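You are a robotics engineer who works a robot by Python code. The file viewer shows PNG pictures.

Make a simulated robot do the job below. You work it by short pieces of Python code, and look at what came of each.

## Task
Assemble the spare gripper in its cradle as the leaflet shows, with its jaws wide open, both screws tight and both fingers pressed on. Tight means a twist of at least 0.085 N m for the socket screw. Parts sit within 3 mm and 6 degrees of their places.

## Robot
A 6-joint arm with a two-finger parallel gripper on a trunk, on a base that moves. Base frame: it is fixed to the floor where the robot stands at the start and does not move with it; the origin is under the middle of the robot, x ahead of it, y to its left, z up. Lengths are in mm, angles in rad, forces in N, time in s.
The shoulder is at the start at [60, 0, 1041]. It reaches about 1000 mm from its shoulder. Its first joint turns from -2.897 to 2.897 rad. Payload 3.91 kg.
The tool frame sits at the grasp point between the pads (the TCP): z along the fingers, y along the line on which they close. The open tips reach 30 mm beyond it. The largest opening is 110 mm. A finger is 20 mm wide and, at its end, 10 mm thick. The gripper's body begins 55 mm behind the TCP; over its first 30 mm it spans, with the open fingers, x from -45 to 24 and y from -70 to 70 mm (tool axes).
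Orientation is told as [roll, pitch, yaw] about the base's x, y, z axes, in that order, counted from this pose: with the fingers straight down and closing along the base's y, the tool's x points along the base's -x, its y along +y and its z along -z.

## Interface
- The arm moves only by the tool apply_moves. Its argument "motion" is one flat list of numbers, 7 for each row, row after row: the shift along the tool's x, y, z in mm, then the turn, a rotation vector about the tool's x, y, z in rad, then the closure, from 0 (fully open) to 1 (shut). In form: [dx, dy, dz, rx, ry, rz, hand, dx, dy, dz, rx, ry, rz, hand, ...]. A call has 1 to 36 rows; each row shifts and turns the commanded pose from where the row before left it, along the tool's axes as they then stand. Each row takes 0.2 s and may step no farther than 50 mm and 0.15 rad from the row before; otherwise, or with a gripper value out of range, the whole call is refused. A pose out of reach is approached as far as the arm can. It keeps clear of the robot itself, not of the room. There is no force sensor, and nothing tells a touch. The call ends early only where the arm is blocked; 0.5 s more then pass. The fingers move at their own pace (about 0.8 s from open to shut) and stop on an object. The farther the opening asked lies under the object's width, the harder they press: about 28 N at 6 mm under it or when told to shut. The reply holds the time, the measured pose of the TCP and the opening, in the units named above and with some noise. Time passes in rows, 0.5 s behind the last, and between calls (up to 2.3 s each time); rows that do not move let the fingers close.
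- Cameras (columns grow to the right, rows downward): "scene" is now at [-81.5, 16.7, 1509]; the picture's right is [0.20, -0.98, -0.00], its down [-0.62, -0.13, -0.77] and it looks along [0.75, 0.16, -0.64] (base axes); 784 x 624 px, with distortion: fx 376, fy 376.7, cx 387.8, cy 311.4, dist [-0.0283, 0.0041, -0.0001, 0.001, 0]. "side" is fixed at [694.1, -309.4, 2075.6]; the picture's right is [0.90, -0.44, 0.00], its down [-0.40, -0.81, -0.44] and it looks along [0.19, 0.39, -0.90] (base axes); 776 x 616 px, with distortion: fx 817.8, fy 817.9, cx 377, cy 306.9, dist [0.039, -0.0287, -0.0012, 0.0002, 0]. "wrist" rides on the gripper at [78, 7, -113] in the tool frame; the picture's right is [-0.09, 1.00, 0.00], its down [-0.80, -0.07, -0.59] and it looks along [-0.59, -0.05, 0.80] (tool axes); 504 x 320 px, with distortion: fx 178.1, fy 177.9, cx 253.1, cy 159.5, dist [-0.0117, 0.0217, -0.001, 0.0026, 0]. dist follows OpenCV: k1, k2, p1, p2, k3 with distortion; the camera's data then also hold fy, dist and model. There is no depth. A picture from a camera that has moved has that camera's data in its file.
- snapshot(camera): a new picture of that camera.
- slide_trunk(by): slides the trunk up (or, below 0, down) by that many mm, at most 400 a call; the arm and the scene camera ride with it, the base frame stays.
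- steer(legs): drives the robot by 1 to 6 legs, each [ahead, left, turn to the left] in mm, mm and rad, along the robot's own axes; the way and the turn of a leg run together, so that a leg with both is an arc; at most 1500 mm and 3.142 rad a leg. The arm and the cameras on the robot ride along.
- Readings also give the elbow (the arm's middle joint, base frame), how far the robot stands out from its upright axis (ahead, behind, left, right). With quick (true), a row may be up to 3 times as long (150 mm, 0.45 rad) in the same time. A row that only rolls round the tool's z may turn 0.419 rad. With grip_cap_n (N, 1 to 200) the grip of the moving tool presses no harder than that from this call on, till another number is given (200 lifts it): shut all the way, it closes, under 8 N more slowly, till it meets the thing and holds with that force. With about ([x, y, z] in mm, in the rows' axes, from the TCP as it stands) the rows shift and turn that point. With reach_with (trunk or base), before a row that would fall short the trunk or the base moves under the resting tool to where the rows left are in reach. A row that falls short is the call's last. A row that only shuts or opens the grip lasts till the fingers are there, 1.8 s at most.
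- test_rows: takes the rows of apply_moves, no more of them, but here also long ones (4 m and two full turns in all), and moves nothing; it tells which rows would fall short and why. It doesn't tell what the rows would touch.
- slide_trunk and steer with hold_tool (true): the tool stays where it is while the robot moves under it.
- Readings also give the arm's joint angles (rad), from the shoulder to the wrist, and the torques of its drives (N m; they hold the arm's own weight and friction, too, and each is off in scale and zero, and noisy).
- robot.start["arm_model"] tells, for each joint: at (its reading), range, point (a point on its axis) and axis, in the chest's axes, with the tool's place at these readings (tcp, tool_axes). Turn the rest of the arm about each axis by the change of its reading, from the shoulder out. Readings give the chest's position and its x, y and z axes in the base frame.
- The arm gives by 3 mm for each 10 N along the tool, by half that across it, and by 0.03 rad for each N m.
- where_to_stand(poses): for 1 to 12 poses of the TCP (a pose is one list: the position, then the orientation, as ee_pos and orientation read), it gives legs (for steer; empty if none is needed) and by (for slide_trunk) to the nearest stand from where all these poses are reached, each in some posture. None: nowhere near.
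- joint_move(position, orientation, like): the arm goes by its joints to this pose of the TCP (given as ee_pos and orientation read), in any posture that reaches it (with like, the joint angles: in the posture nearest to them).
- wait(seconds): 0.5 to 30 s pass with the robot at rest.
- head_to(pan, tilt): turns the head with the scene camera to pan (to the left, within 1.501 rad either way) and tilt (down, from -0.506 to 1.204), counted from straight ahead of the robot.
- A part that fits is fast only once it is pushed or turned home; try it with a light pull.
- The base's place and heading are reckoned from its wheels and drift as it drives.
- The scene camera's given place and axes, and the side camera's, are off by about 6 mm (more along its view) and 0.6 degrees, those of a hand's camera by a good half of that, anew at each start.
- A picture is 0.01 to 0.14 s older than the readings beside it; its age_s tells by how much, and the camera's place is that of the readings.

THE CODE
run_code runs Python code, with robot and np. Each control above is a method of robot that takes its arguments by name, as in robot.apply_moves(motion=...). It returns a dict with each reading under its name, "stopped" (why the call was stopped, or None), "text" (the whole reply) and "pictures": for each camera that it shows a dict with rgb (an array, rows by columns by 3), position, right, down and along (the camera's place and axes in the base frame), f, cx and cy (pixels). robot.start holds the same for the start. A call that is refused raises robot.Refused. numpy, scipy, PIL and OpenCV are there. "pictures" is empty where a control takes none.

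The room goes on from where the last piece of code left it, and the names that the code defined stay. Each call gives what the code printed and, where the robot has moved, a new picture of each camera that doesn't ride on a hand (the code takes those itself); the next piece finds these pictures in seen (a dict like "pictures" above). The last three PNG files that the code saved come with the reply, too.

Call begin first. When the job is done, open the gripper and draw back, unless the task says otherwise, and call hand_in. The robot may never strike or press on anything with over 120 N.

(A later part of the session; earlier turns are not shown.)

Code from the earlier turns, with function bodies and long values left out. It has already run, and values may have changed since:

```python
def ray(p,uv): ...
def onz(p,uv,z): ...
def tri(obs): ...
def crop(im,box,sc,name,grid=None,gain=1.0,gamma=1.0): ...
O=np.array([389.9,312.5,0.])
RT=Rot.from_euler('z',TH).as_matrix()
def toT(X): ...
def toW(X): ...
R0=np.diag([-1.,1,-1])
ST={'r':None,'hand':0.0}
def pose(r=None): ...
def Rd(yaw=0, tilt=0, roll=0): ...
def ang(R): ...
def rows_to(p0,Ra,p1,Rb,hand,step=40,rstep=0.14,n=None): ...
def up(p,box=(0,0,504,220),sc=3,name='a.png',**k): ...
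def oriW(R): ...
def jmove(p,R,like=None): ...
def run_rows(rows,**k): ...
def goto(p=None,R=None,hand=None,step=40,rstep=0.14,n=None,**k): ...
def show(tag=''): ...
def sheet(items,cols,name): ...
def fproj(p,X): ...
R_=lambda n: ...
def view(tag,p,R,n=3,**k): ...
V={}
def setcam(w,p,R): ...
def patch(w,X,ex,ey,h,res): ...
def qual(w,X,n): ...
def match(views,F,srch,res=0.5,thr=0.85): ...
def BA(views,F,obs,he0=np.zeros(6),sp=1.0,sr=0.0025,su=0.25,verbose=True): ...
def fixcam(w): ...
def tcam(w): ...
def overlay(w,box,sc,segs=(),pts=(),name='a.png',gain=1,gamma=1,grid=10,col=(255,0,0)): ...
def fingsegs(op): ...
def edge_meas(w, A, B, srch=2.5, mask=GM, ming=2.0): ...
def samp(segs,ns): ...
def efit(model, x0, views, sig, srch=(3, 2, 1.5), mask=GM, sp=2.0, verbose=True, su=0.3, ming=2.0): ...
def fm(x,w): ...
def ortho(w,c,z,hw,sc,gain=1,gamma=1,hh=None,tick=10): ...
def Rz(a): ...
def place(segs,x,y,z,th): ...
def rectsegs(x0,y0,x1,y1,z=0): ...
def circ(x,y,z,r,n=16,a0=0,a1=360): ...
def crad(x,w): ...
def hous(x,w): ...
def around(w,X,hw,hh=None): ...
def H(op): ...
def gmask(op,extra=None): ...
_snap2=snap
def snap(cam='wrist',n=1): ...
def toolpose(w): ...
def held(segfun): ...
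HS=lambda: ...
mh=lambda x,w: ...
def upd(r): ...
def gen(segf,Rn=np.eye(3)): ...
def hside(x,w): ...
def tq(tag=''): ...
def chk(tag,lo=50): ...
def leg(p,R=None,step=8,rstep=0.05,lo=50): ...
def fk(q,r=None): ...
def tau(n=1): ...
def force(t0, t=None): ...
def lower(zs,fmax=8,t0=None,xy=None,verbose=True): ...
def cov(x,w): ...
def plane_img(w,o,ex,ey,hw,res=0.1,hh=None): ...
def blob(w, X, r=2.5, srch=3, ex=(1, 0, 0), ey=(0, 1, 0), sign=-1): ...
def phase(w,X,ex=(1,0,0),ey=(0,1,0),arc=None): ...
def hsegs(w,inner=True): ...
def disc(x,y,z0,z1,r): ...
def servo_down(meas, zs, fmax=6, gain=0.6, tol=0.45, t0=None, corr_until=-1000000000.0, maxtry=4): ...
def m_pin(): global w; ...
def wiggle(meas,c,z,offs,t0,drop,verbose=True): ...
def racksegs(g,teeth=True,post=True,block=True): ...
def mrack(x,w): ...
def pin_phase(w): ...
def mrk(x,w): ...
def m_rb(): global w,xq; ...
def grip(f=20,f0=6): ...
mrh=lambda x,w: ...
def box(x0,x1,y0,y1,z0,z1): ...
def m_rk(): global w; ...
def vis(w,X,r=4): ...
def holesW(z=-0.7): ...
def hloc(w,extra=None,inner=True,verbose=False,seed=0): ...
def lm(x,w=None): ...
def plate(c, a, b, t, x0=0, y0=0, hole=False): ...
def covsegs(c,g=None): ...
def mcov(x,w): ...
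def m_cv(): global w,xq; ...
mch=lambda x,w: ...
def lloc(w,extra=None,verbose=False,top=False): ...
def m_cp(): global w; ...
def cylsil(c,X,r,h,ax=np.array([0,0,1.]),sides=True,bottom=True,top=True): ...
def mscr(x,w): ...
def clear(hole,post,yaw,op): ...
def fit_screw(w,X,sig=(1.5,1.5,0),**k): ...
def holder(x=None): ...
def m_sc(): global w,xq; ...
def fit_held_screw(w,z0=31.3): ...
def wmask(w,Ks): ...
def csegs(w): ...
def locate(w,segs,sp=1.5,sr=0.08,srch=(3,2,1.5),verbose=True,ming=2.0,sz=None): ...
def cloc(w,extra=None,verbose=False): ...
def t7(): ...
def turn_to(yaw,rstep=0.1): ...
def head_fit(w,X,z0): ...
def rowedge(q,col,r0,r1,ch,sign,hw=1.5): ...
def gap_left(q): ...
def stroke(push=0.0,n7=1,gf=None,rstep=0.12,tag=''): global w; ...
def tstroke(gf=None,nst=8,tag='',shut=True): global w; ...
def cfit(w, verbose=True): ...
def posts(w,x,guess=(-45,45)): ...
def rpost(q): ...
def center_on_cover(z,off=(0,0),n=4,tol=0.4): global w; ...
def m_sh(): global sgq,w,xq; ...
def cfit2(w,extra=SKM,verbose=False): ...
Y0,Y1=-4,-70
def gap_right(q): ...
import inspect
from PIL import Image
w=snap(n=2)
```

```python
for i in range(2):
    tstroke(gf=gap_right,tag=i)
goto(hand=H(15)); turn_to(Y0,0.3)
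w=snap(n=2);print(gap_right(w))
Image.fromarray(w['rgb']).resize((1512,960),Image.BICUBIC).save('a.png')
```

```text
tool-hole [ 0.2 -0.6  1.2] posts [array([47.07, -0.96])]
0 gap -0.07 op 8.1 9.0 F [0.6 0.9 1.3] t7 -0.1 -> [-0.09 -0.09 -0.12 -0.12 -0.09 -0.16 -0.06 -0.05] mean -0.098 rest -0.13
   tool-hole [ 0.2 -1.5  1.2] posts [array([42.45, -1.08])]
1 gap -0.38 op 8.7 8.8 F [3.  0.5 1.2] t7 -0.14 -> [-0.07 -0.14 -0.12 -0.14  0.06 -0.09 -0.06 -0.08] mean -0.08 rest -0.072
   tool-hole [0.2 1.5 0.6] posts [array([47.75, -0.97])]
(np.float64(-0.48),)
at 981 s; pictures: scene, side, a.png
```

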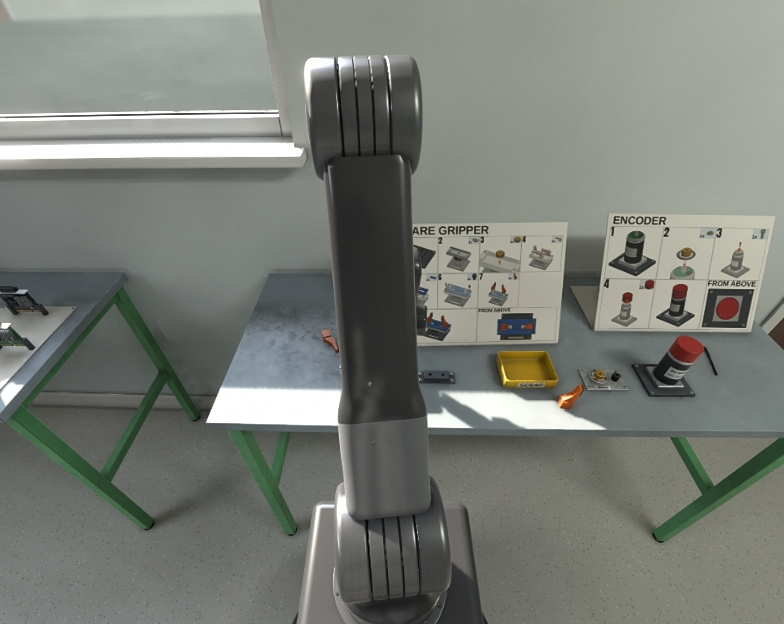

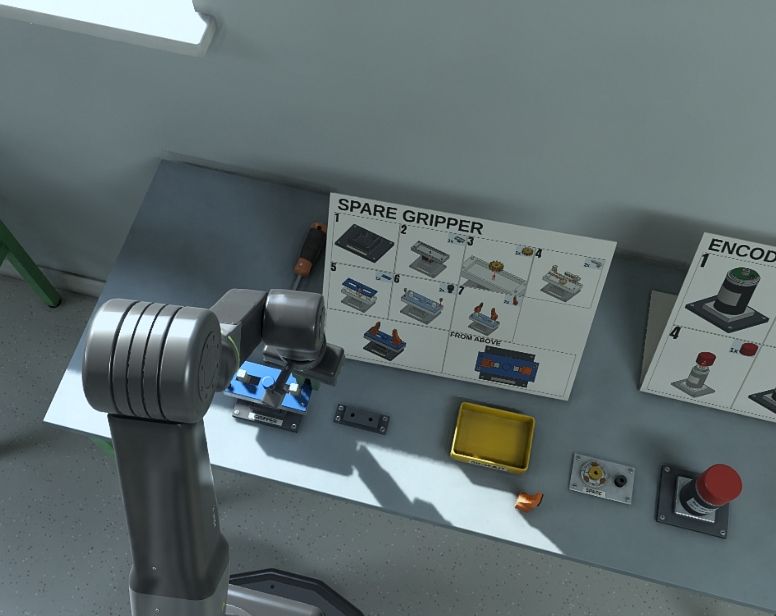

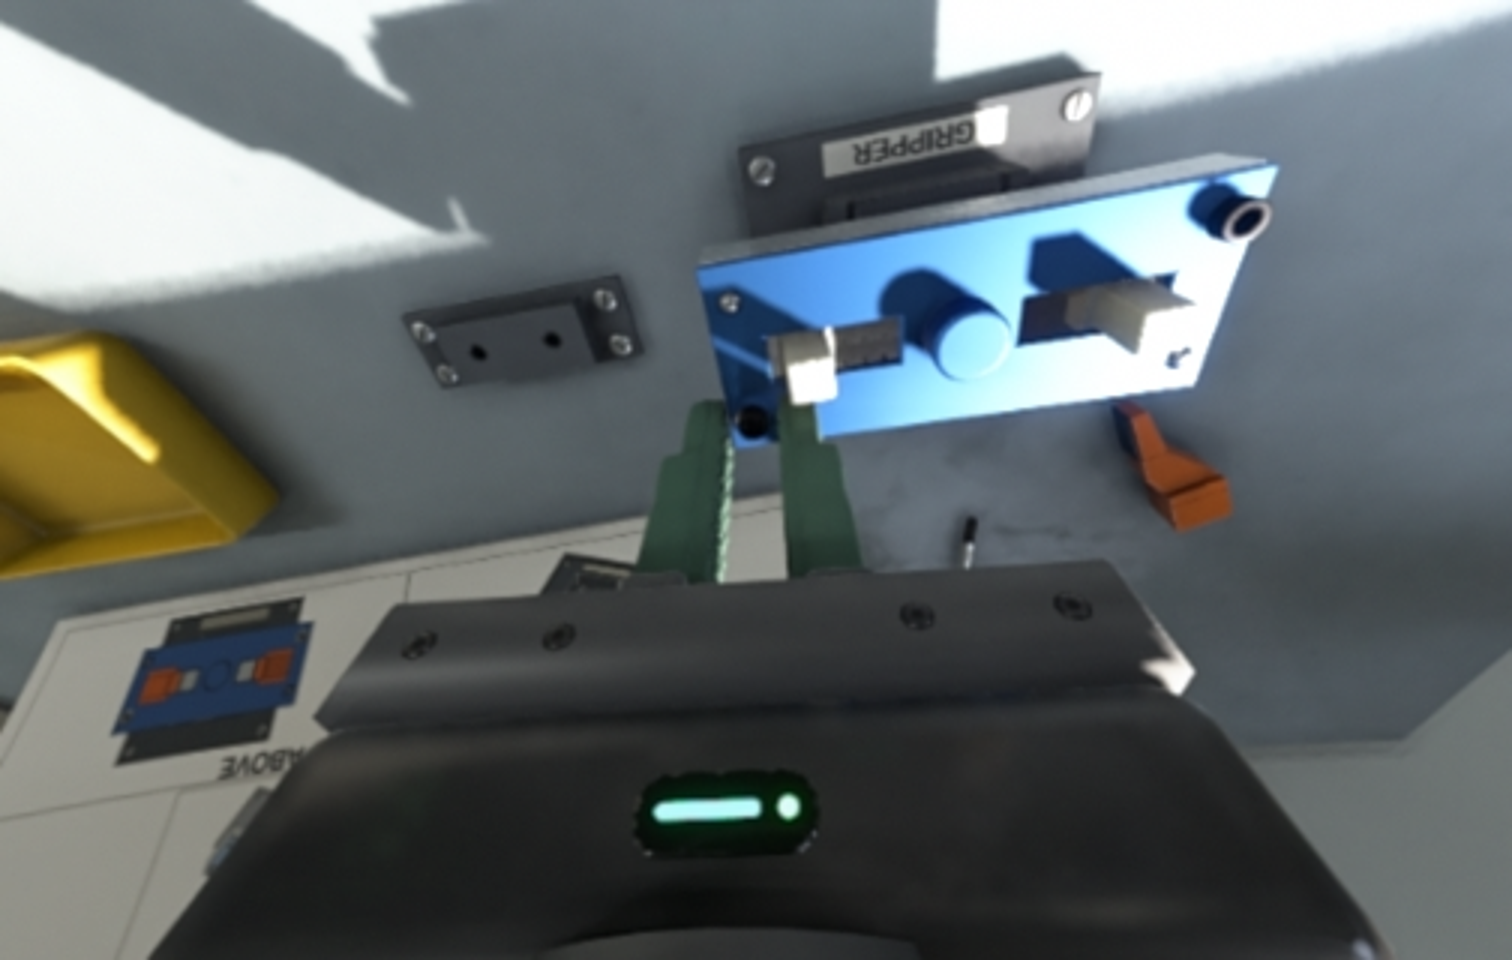

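```python
goto([410.3,147.2,930],step=6)
goto([400,130,1000],Rd(0),step=25)
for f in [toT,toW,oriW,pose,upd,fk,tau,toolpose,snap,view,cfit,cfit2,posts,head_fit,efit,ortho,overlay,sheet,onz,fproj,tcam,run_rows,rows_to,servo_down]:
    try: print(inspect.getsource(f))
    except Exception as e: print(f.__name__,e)
print({k:v for k,v in ST['r'].items() if k not in('text','pictures')})
```

```text
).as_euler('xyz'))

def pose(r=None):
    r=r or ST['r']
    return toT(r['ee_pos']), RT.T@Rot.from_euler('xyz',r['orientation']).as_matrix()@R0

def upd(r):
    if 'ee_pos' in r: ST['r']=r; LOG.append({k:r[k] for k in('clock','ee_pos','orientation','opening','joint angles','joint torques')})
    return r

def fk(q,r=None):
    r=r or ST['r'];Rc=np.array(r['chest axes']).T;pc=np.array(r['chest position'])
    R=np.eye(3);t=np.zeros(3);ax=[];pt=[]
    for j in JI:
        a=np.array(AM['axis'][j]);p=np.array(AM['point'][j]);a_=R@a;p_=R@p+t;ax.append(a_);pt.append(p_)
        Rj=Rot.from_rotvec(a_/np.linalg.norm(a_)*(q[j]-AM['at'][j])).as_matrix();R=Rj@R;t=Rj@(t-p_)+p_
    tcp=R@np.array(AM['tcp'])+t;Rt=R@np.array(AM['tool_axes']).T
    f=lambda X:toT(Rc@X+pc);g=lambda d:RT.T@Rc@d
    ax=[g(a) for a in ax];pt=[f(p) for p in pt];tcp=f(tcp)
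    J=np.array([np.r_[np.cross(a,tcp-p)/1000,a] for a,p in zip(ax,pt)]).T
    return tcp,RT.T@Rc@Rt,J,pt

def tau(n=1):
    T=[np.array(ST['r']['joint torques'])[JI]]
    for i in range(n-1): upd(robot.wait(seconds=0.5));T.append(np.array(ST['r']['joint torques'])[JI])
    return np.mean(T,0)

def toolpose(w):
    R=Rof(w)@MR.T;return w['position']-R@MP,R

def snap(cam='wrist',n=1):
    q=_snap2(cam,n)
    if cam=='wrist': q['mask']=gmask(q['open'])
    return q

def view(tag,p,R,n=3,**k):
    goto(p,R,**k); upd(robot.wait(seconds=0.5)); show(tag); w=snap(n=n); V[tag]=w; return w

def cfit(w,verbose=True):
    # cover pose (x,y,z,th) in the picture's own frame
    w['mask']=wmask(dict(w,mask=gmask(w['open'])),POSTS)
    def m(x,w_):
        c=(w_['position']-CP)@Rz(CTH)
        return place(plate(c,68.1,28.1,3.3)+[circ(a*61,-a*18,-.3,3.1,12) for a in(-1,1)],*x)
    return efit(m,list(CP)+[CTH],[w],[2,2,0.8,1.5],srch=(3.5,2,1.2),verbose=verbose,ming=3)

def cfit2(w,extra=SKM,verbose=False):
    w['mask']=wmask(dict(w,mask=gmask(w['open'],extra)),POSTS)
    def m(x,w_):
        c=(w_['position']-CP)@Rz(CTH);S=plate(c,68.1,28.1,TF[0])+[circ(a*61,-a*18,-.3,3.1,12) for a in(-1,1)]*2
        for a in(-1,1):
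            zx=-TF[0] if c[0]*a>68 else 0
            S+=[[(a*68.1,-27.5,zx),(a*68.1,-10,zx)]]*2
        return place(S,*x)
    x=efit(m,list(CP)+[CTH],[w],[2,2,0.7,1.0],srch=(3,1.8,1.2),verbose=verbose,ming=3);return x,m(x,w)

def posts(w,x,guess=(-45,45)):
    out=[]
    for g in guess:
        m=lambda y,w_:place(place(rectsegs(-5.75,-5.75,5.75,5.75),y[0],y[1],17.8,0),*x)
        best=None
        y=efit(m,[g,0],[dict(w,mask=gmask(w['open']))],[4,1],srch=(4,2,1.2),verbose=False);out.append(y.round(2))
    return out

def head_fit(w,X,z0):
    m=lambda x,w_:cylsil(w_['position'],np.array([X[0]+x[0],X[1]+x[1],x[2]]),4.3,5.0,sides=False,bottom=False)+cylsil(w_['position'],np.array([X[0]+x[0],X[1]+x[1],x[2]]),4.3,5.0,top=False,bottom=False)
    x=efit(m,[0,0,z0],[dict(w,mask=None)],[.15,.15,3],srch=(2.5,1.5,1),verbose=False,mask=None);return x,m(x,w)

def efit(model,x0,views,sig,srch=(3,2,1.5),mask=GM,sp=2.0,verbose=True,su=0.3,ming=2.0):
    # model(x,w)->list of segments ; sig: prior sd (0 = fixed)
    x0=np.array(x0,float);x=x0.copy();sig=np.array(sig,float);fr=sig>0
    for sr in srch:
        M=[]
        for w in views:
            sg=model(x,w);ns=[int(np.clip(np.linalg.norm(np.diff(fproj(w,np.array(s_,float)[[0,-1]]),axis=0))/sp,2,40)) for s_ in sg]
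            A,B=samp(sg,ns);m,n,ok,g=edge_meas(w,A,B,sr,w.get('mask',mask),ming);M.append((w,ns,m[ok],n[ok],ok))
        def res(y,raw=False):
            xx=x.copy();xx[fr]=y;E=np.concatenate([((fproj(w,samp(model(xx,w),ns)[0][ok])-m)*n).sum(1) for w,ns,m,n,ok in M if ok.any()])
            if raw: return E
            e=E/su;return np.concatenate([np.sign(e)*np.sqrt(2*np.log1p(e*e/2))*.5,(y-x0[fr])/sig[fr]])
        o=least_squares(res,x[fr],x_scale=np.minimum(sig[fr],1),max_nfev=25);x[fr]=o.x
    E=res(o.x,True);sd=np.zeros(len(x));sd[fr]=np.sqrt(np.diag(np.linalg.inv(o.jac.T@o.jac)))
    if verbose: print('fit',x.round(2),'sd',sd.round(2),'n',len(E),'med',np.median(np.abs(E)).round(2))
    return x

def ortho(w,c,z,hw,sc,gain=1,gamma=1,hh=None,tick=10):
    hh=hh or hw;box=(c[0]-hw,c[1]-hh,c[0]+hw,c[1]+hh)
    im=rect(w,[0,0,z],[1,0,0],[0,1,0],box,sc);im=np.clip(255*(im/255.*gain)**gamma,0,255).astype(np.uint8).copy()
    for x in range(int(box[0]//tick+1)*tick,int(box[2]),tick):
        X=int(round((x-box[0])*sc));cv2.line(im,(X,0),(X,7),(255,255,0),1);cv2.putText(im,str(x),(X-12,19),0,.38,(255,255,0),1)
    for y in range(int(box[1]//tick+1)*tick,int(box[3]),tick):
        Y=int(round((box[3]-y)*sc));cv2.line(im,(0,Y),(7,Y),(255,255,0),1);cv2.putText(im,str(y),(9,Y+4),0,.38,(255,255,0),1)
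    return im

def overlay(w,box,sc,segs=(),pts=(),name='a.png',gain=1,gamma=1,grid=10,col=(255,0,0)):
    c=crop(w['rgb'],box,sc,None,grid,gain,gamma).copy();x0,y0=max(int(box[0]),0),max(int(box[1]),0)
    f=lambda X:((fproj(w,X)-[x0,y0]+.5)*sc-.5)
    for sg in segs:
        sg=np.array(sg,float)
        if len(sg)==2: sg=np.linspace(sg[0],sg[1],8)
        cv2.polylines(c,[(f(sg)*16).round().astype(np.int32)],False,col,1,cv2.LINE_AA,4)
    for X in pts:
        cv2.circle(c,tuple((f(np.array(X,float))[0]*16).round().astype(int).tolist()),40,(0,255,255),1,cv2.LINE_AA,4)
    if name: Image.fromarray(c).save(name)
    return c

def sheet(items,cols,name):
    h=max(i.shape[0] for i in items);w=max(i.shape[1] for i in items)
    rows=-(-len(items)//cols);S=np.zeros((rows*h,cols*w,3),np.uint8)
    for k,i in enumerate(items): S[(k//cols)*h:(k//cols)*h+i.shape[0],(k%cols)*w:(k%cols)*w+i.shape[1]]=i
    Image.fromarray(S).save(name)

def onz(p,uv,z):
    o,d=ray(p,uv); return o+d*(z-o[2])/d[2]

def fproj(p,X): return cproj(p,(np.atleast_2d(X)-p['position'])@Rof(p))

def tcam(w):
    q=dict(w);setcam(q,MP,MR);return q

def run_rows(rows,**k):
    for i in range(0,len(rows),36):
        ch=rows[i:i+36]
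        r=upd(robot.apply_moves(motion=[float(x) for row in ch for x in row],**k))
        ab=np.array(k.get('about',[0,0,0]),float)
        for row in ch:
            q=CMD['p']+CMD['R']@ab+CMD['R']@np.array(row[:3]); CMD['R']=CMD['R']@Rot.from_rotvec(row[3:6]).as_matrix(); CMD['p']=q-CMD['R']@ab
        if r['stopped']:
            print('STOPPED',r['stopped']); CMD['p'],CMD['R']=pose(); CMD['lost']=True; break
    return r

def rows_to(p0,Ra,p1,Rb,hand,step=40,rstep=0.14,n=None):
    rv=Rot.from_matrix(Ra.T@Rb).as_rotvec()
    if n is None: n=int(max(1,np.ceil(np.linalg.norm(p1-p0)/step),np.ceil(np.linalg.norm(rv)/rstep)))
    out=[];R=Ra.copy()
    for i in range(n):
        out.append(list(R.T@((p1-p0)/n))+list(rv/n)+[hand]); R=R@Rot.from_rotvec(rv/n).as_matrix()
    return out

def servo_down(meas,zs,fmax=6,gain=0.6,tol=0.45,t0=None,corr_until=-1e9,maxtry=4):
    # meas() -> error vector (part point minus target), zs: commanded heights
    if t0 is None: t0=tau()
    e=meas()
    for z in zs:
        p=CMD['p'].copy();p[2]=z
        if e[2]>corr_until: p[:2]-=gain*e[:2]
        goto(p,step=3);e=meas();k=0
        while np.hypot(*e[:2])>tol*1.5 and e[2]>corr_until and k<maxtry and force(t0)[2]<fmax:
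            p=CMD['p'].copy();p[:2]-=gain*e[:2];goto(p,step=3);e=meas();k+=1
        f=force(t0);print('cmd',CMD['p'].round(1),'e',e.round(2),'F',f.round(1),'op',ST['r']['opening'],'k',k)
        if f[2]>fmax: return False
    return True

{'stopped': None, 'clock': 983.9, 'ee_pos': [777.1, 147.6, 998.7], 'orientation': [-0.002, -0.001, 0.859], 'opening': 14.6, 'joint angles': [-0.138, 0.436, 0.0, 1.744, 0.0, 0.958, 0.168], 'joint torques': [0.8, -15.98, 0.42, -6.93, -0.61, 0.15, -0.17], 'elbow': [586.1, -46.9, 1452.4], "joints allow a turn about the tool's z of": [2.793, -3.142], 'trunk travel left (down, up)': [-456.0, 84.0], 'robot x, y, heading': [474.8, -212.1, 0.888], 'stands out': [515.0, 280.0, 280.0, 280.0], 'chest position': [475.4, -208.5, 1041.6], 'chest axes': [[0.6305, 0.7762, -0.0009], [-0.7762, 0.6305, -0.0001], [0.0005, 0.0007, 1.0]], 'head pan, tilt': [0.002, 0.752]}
at 984 s; pictures: scene, side
```

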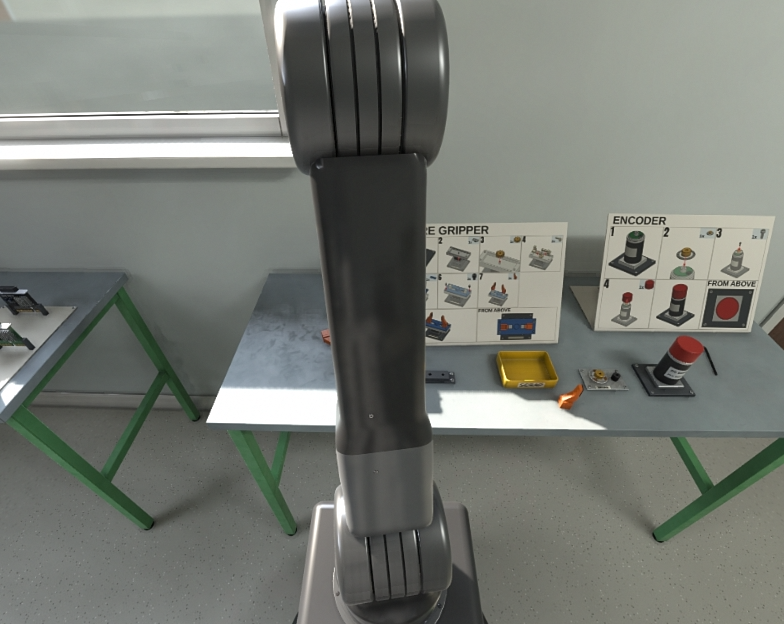

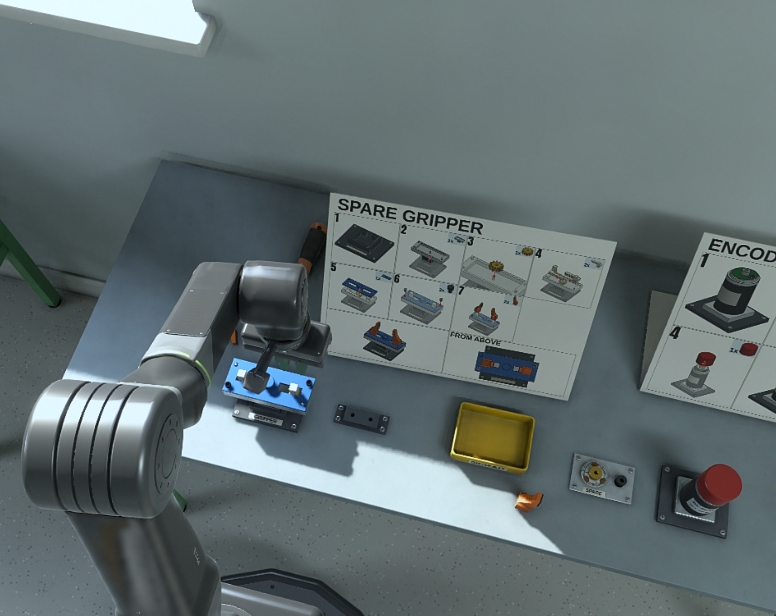

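```python
print(O, RT, R0)
import dis
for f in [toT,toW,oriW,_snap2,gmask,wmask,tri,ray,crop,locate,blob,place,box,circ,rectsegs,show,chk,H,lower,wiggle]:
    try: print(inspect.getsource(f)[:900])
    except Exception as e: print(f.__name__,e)
w=view('ref0',[350,130,960],Rd(0)); x,sg=cfit2(w,verbose=True)
w1=view('bin0',[700,150,930],Rd(0))
w2=view('bin1',[700,60,960],Rd(0,15))
sheet([up(w['rgb'],2) if False else np.array(Image.fromarray(q['rgb']).resize((980,622),Image.BICUBIC)) for q in (w,w1,w2)],2,'a.png')
```

```text
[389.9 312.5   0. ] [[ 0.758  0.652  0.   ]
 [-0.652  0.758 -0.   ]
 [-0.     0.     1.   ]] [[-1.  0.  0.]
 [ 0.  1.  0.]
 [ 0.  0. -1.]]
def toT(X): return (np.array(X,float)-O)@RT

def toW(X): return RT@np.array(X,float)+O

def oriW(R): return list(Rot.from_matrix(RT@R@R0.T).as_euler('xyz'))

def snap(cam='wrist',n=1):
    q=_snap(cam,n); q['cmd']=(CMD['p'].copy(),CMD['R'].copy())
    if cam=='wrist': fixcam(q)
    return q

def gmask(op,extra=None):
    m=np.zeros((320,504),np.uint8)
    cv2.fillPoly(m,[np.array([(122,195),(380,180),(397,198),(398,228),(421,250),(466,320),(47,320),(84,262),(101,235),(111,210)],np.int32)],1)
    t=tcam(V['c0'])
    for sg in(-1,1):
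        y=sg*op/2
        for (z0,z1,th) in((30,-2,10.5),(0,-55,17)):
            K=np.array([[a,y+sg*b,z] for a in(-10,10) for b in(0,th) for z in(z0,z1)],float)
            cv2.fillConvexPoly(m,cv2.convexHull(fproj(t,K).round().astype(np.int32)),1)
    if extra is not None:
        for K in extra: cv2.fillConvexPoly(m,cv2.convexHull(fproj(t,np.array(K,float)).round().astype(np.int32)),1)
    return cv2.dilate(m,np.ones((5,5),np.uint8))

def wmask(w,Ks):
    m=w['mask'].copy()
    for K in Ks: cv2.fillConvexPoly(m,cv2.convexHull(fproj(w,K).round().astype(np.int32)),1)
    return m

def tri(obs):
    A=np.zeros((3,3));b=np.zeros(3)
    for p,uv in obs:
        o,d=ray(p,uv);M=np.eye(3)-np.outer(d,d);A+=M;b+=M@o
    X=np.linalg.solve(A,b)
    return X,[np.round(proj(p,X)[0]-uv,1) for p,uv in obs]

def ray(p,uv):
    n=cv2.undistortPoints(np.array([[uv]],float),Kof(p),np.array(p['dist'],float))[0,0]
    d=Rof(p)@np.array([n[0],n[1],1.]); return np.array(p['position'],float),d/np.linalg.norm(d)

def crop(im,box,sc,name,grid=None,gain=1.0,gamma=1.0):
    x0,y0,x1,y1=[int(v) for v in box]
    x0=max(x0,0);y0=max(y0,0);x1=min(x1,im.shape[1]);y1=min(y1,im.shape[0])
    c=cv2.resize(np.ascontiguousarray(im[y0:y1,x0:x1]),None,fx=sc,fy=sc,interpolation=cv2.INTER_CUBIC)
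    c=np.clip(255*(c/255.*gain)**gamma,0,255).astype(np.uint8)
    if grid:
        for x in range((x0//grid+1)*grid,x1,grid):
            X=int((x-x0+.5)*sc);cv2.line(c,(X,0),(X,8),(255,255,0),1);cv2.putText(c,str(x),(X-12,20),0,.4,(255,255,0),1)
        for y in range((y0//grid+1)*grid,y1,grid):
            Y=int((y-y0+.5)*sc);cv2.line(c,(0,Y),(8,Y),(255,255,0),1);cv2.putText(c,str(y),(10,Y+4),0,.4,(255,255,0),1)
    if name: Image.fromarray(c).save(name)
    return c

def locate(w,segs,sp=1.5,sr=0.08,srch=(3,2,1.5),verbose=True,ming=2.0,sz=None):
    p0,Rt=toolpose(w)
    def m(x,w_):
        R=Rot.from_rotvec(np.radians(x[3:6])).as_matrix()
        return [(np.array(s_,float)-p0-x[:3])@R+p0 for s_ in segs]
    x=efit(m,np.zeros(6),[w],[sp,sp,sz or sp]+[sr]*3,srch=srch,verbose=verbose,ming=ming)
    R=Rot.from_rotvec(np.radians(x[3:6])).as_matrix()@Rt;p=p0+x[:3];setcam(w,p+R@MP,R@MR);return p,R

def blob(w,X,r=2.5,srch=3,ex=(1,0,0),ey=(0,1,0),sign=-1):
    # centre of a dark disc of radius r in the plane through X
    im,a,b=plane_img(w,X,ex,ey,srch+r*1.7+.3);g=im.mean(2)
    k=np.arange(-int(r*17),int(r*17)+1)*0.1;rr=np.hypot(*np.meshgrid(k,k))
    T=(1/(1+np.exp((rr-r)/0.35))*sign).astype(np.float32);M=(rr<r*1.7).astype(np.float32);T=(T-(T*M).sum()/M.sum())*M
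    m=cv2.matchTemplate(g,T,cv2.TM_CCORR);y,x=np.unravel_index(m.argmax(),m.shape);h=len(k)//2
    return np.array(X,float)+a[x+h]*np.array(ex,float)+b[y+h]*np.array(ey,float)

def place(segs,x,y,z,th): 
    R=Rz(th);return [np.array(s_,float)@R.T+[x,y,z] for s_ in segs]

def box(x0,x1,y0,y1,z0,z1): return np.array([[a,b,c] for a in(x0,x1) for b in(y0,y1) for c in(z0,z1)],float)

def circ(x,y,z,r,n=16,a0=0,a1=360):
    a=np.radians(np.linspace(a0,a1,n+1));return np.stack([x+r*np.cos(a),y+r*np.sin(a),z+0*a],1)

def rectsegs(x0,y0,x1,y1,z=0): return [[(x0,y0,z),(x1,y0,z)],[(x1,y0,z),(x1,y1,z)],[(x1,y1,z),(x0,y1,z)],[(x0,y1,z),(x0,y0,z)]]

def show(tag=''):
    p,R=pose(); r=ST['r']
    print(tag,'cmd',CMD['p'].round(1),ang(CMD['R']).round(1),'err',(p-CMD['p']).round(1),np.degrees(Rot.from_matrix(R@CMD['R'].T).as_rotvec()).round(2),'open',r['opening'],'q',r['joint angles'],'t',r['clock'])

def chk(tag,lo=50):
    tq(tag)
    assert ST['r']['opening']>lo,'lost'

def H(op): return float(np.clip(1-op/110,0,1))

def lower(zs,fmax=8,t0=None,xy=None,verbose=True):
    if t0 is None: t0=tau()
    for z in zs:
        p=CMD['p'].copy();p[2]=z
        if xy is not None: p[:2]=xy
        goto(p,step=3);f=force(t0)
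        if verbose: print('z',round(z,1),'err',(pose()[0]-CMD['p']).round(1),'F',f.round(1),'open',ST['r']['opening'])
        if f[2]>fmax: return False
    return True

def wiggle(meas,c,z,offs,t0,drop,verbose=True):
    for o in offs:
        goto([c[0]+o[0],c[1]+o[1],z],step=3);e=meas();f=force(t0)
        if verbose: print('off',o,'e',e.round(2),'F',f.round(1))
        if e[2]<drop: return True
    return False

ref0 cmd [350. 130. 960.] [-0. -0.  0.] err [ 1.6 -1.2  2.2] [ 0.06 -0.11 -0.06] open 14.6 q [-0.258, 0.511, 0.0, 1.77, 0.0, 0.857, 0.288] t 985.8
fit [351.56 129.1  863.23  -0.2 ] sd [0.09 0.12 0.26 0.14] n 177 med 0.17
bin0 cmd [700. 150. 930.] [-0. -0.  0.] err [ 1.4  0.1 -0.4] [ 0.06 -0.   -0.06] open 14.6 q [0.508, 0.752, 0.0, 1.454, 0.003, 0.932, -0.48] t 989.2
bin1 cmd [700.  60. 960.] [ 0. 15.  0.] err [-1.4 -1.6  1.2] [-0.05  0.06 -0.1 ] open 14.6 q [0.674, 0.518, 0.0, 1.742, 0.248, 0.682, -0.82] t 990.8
at 991 s; pictures: scene, side, a.png
```

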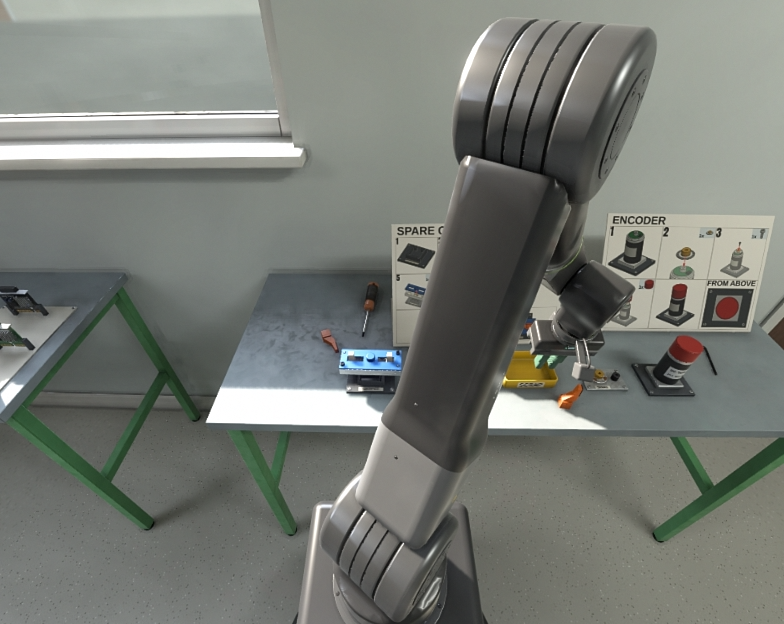

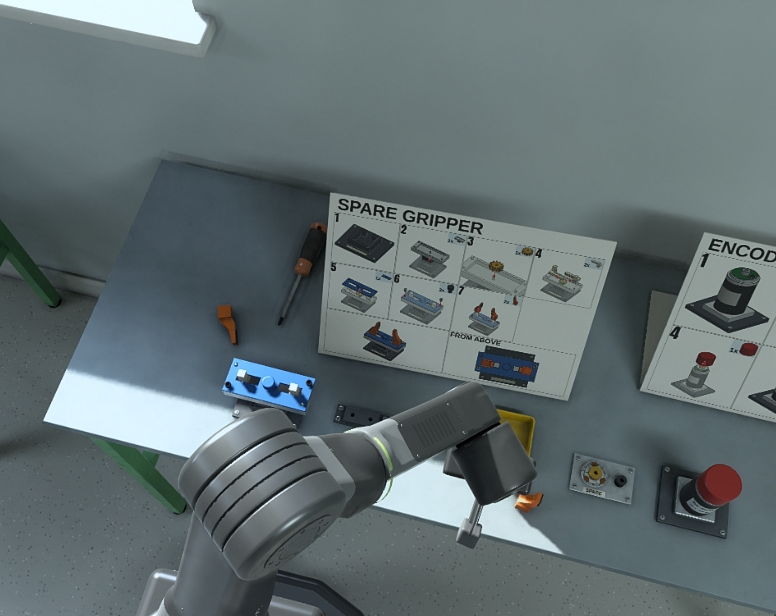

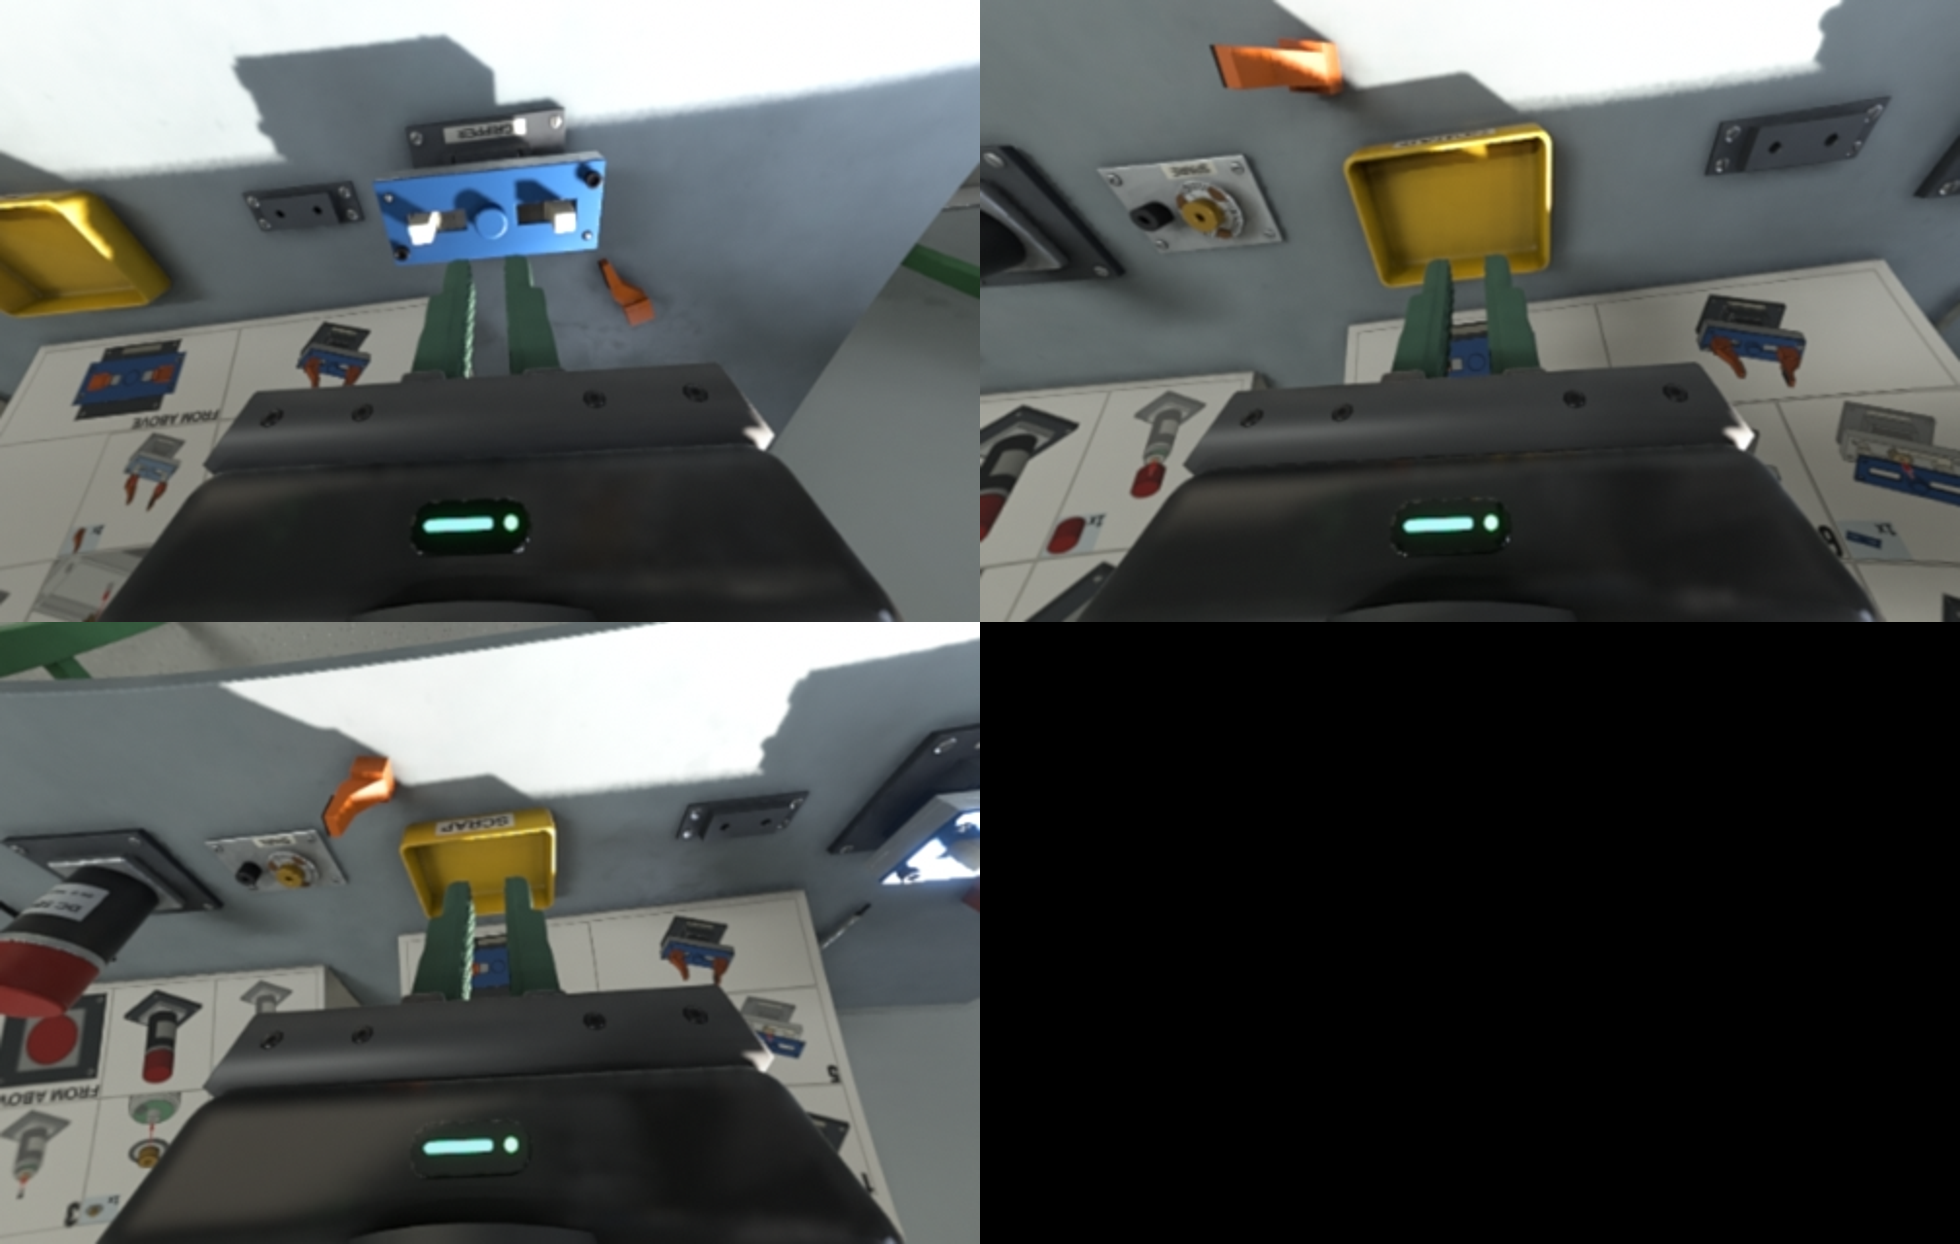

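```python
goto([430,100,1020],Rd(0),step=30)
p_before=pose()
r=upd(robot.steer(legs=[[-8,-290,0]]))
print(r['text'][:900])
print(pose()[0],ang(pose()[1]),toT(r['chest position']))
```

```text
clock: 996.1
ee_pos: [998.7, -82.9, 1017.7]
orientation: [-0.003, -0.001, 0.863]
opening: 14.6
joint angles: [-0.073, 0.347, 0.0, 1.805, -0.003, 0.988, 0.105]
joint torques: [0.48, -14.11, 0.34, -6.92, -0.73, 0.06, -0.13]
elbow: [788.9, -271.3, 1460.7]
trunk travel left (down, up): [-456.0, 84.0]
robot x, y, heading: [693.4, -403.0, 0.893]
stands out: [483.0, 280.0, 280.0, 280.0]
chest position: [695.0, -399.8, 1040.6]
chest axes: [[0.6276, 0.7786, -0.0006], [-0.7786, 0.6276, 0.0001], [0.0005, 0.0004, 1.0]]
head pan, tilt: [0.002, 0.752]
[ 719.348   97.553 1017.7  ] [0.172 0.057 0.172] [ 695.949 -340.753 1040.6  ]
at 996 s; pictures: scene, side
```

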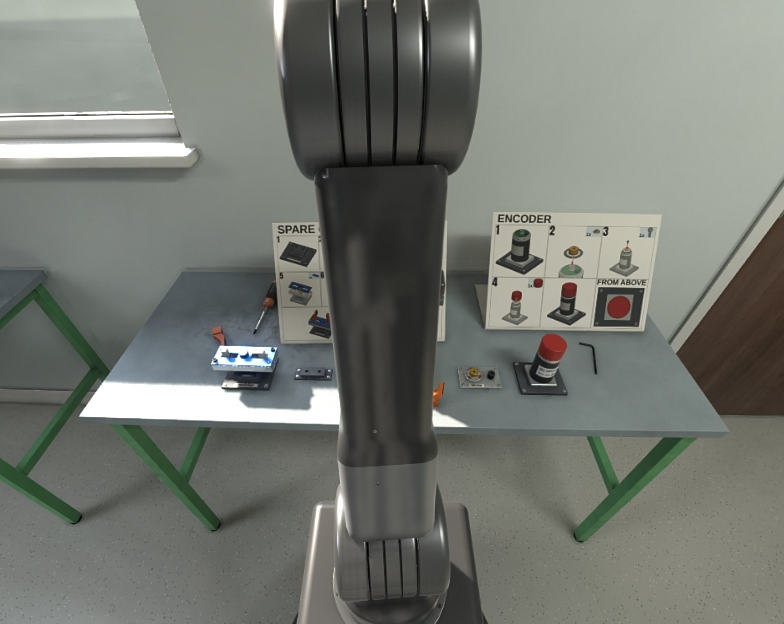

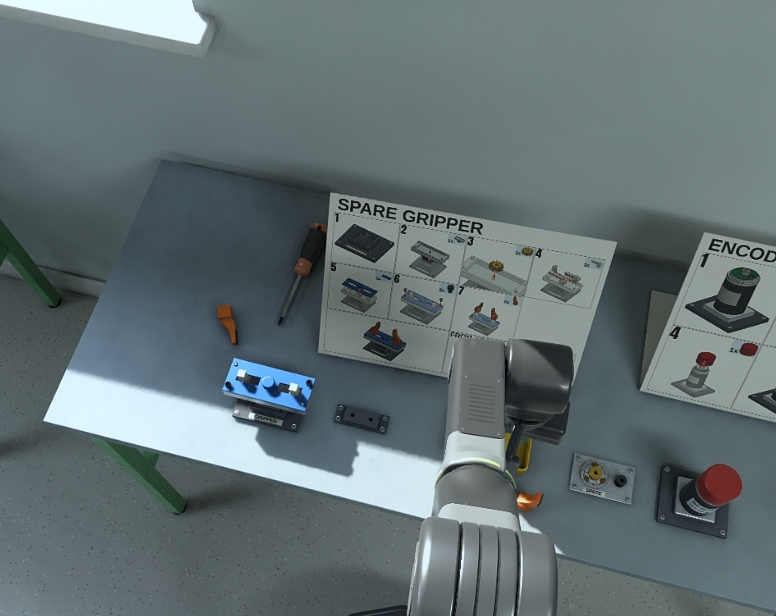

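```python
jmove([715,100,1020],Rd(0),like=ST['r']['joint angles']);show()
wa=view('bin0b',[700,150,950],Rd(0))
wb=view('ref0b',[350,130,960],Rd(0))
def cmp(w1,w2,c,z,hw,hh,sc=4):
    a=ortho(w1,c,z,hw,sc,hh=hh);b=ortho(w2,c,z,hw,sc,hh=hh);return a,b
a,b=cmp(V['ref0'],wb,(350,130),863,90,50,5)
c,d=cmp(V['bin0'],wa,(850,130),803,90,50,5)
sheet([a,b,c,d],2,'a.png')
```

```text
cmd [ 715.  100. 1020.] [-0. -0.  0.] err [0.5 0.3 0.8] [ 0.06 -0.17  0.17] open 14.6 q [-0.084, 0.347, 0.0, 1.796, -0.003, 0.995, 0.113] t 996.7
bin0b cmd [700. 150. 950.] [-0. -0.  0.] err [ 0.9 -0.2 -1.6] [ 0.06 -0.17  0.17] open 14.6 q [-0.105, 0.567, 0.0, 1.733, -0.003, 0.838, 0.136] t 998.2
ref0b cmd [350. 130. 960.] [-0. -0.  0.] err [ 0.4 -2.9  0.6] [ 0.17 -0.23  0.29] open 14.6 q [-0.789, 0.724, 0.0, 1.395, -0.003, 1.023, 0.82] t 1001.5
at 1002 s; pictures: scene, side, a.png
```

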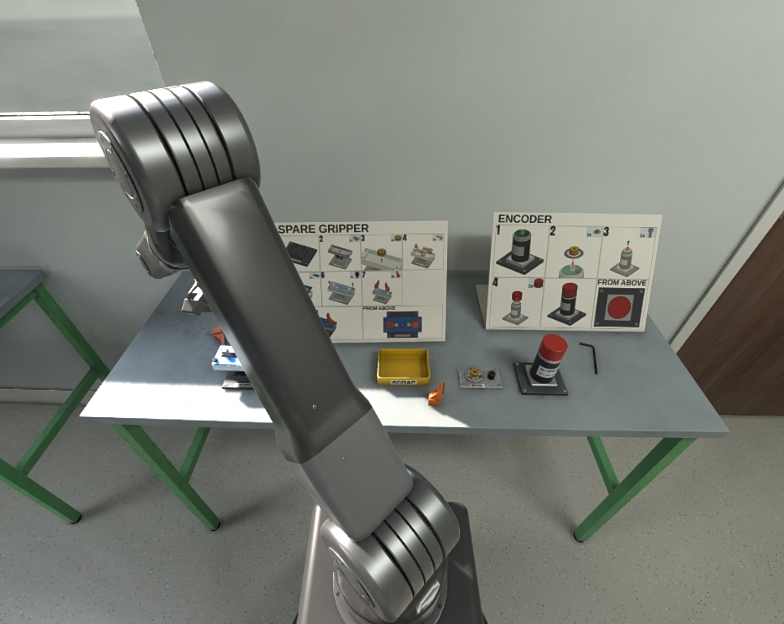

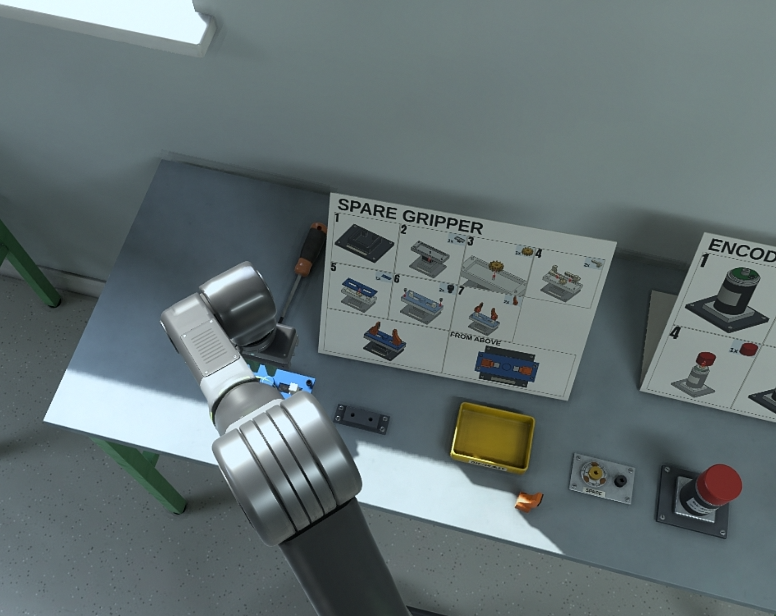

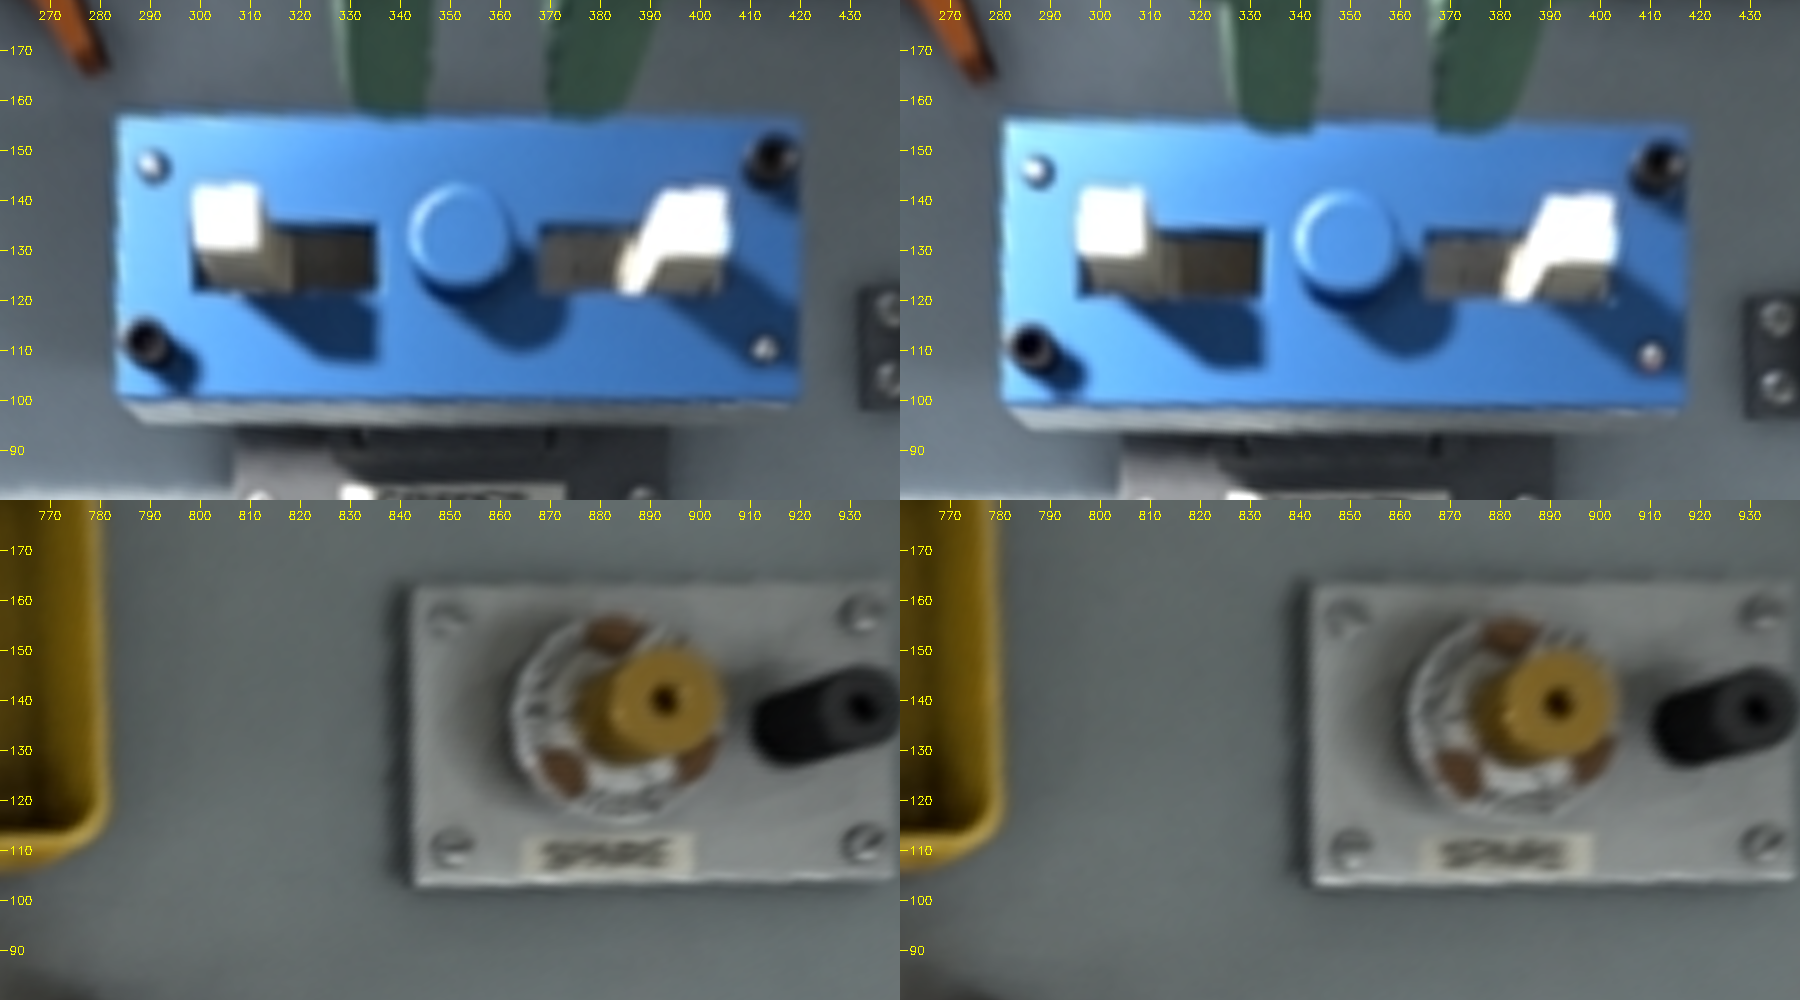

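```python
goto([400,110,1020],Rd(0),step=35)
goto([1180,130,1020],Rd(0),step=40)
k0=view('k0',[1180,200,960],Rd(0))
Image.fromarray(k0['rgb']).resize((1512,960),Image.BICUBIC).save('a.png')
Image.fromarray(ortho(k0,(1180,200),802,70,7)).save('b.png')
```

```text
k0 cmd [1180.  200.  960.] [-0. -0.  0.] err [ 1.8  1.7 -0.4] [ 0.11 -0.11  0.23] open 14.6 q [0.728, 1.035, 0.0, 0.782, 0.0, 1.319, -0.698] t 1009.2
at 1009 s; pictures: scene, side, a.png, b.png
```

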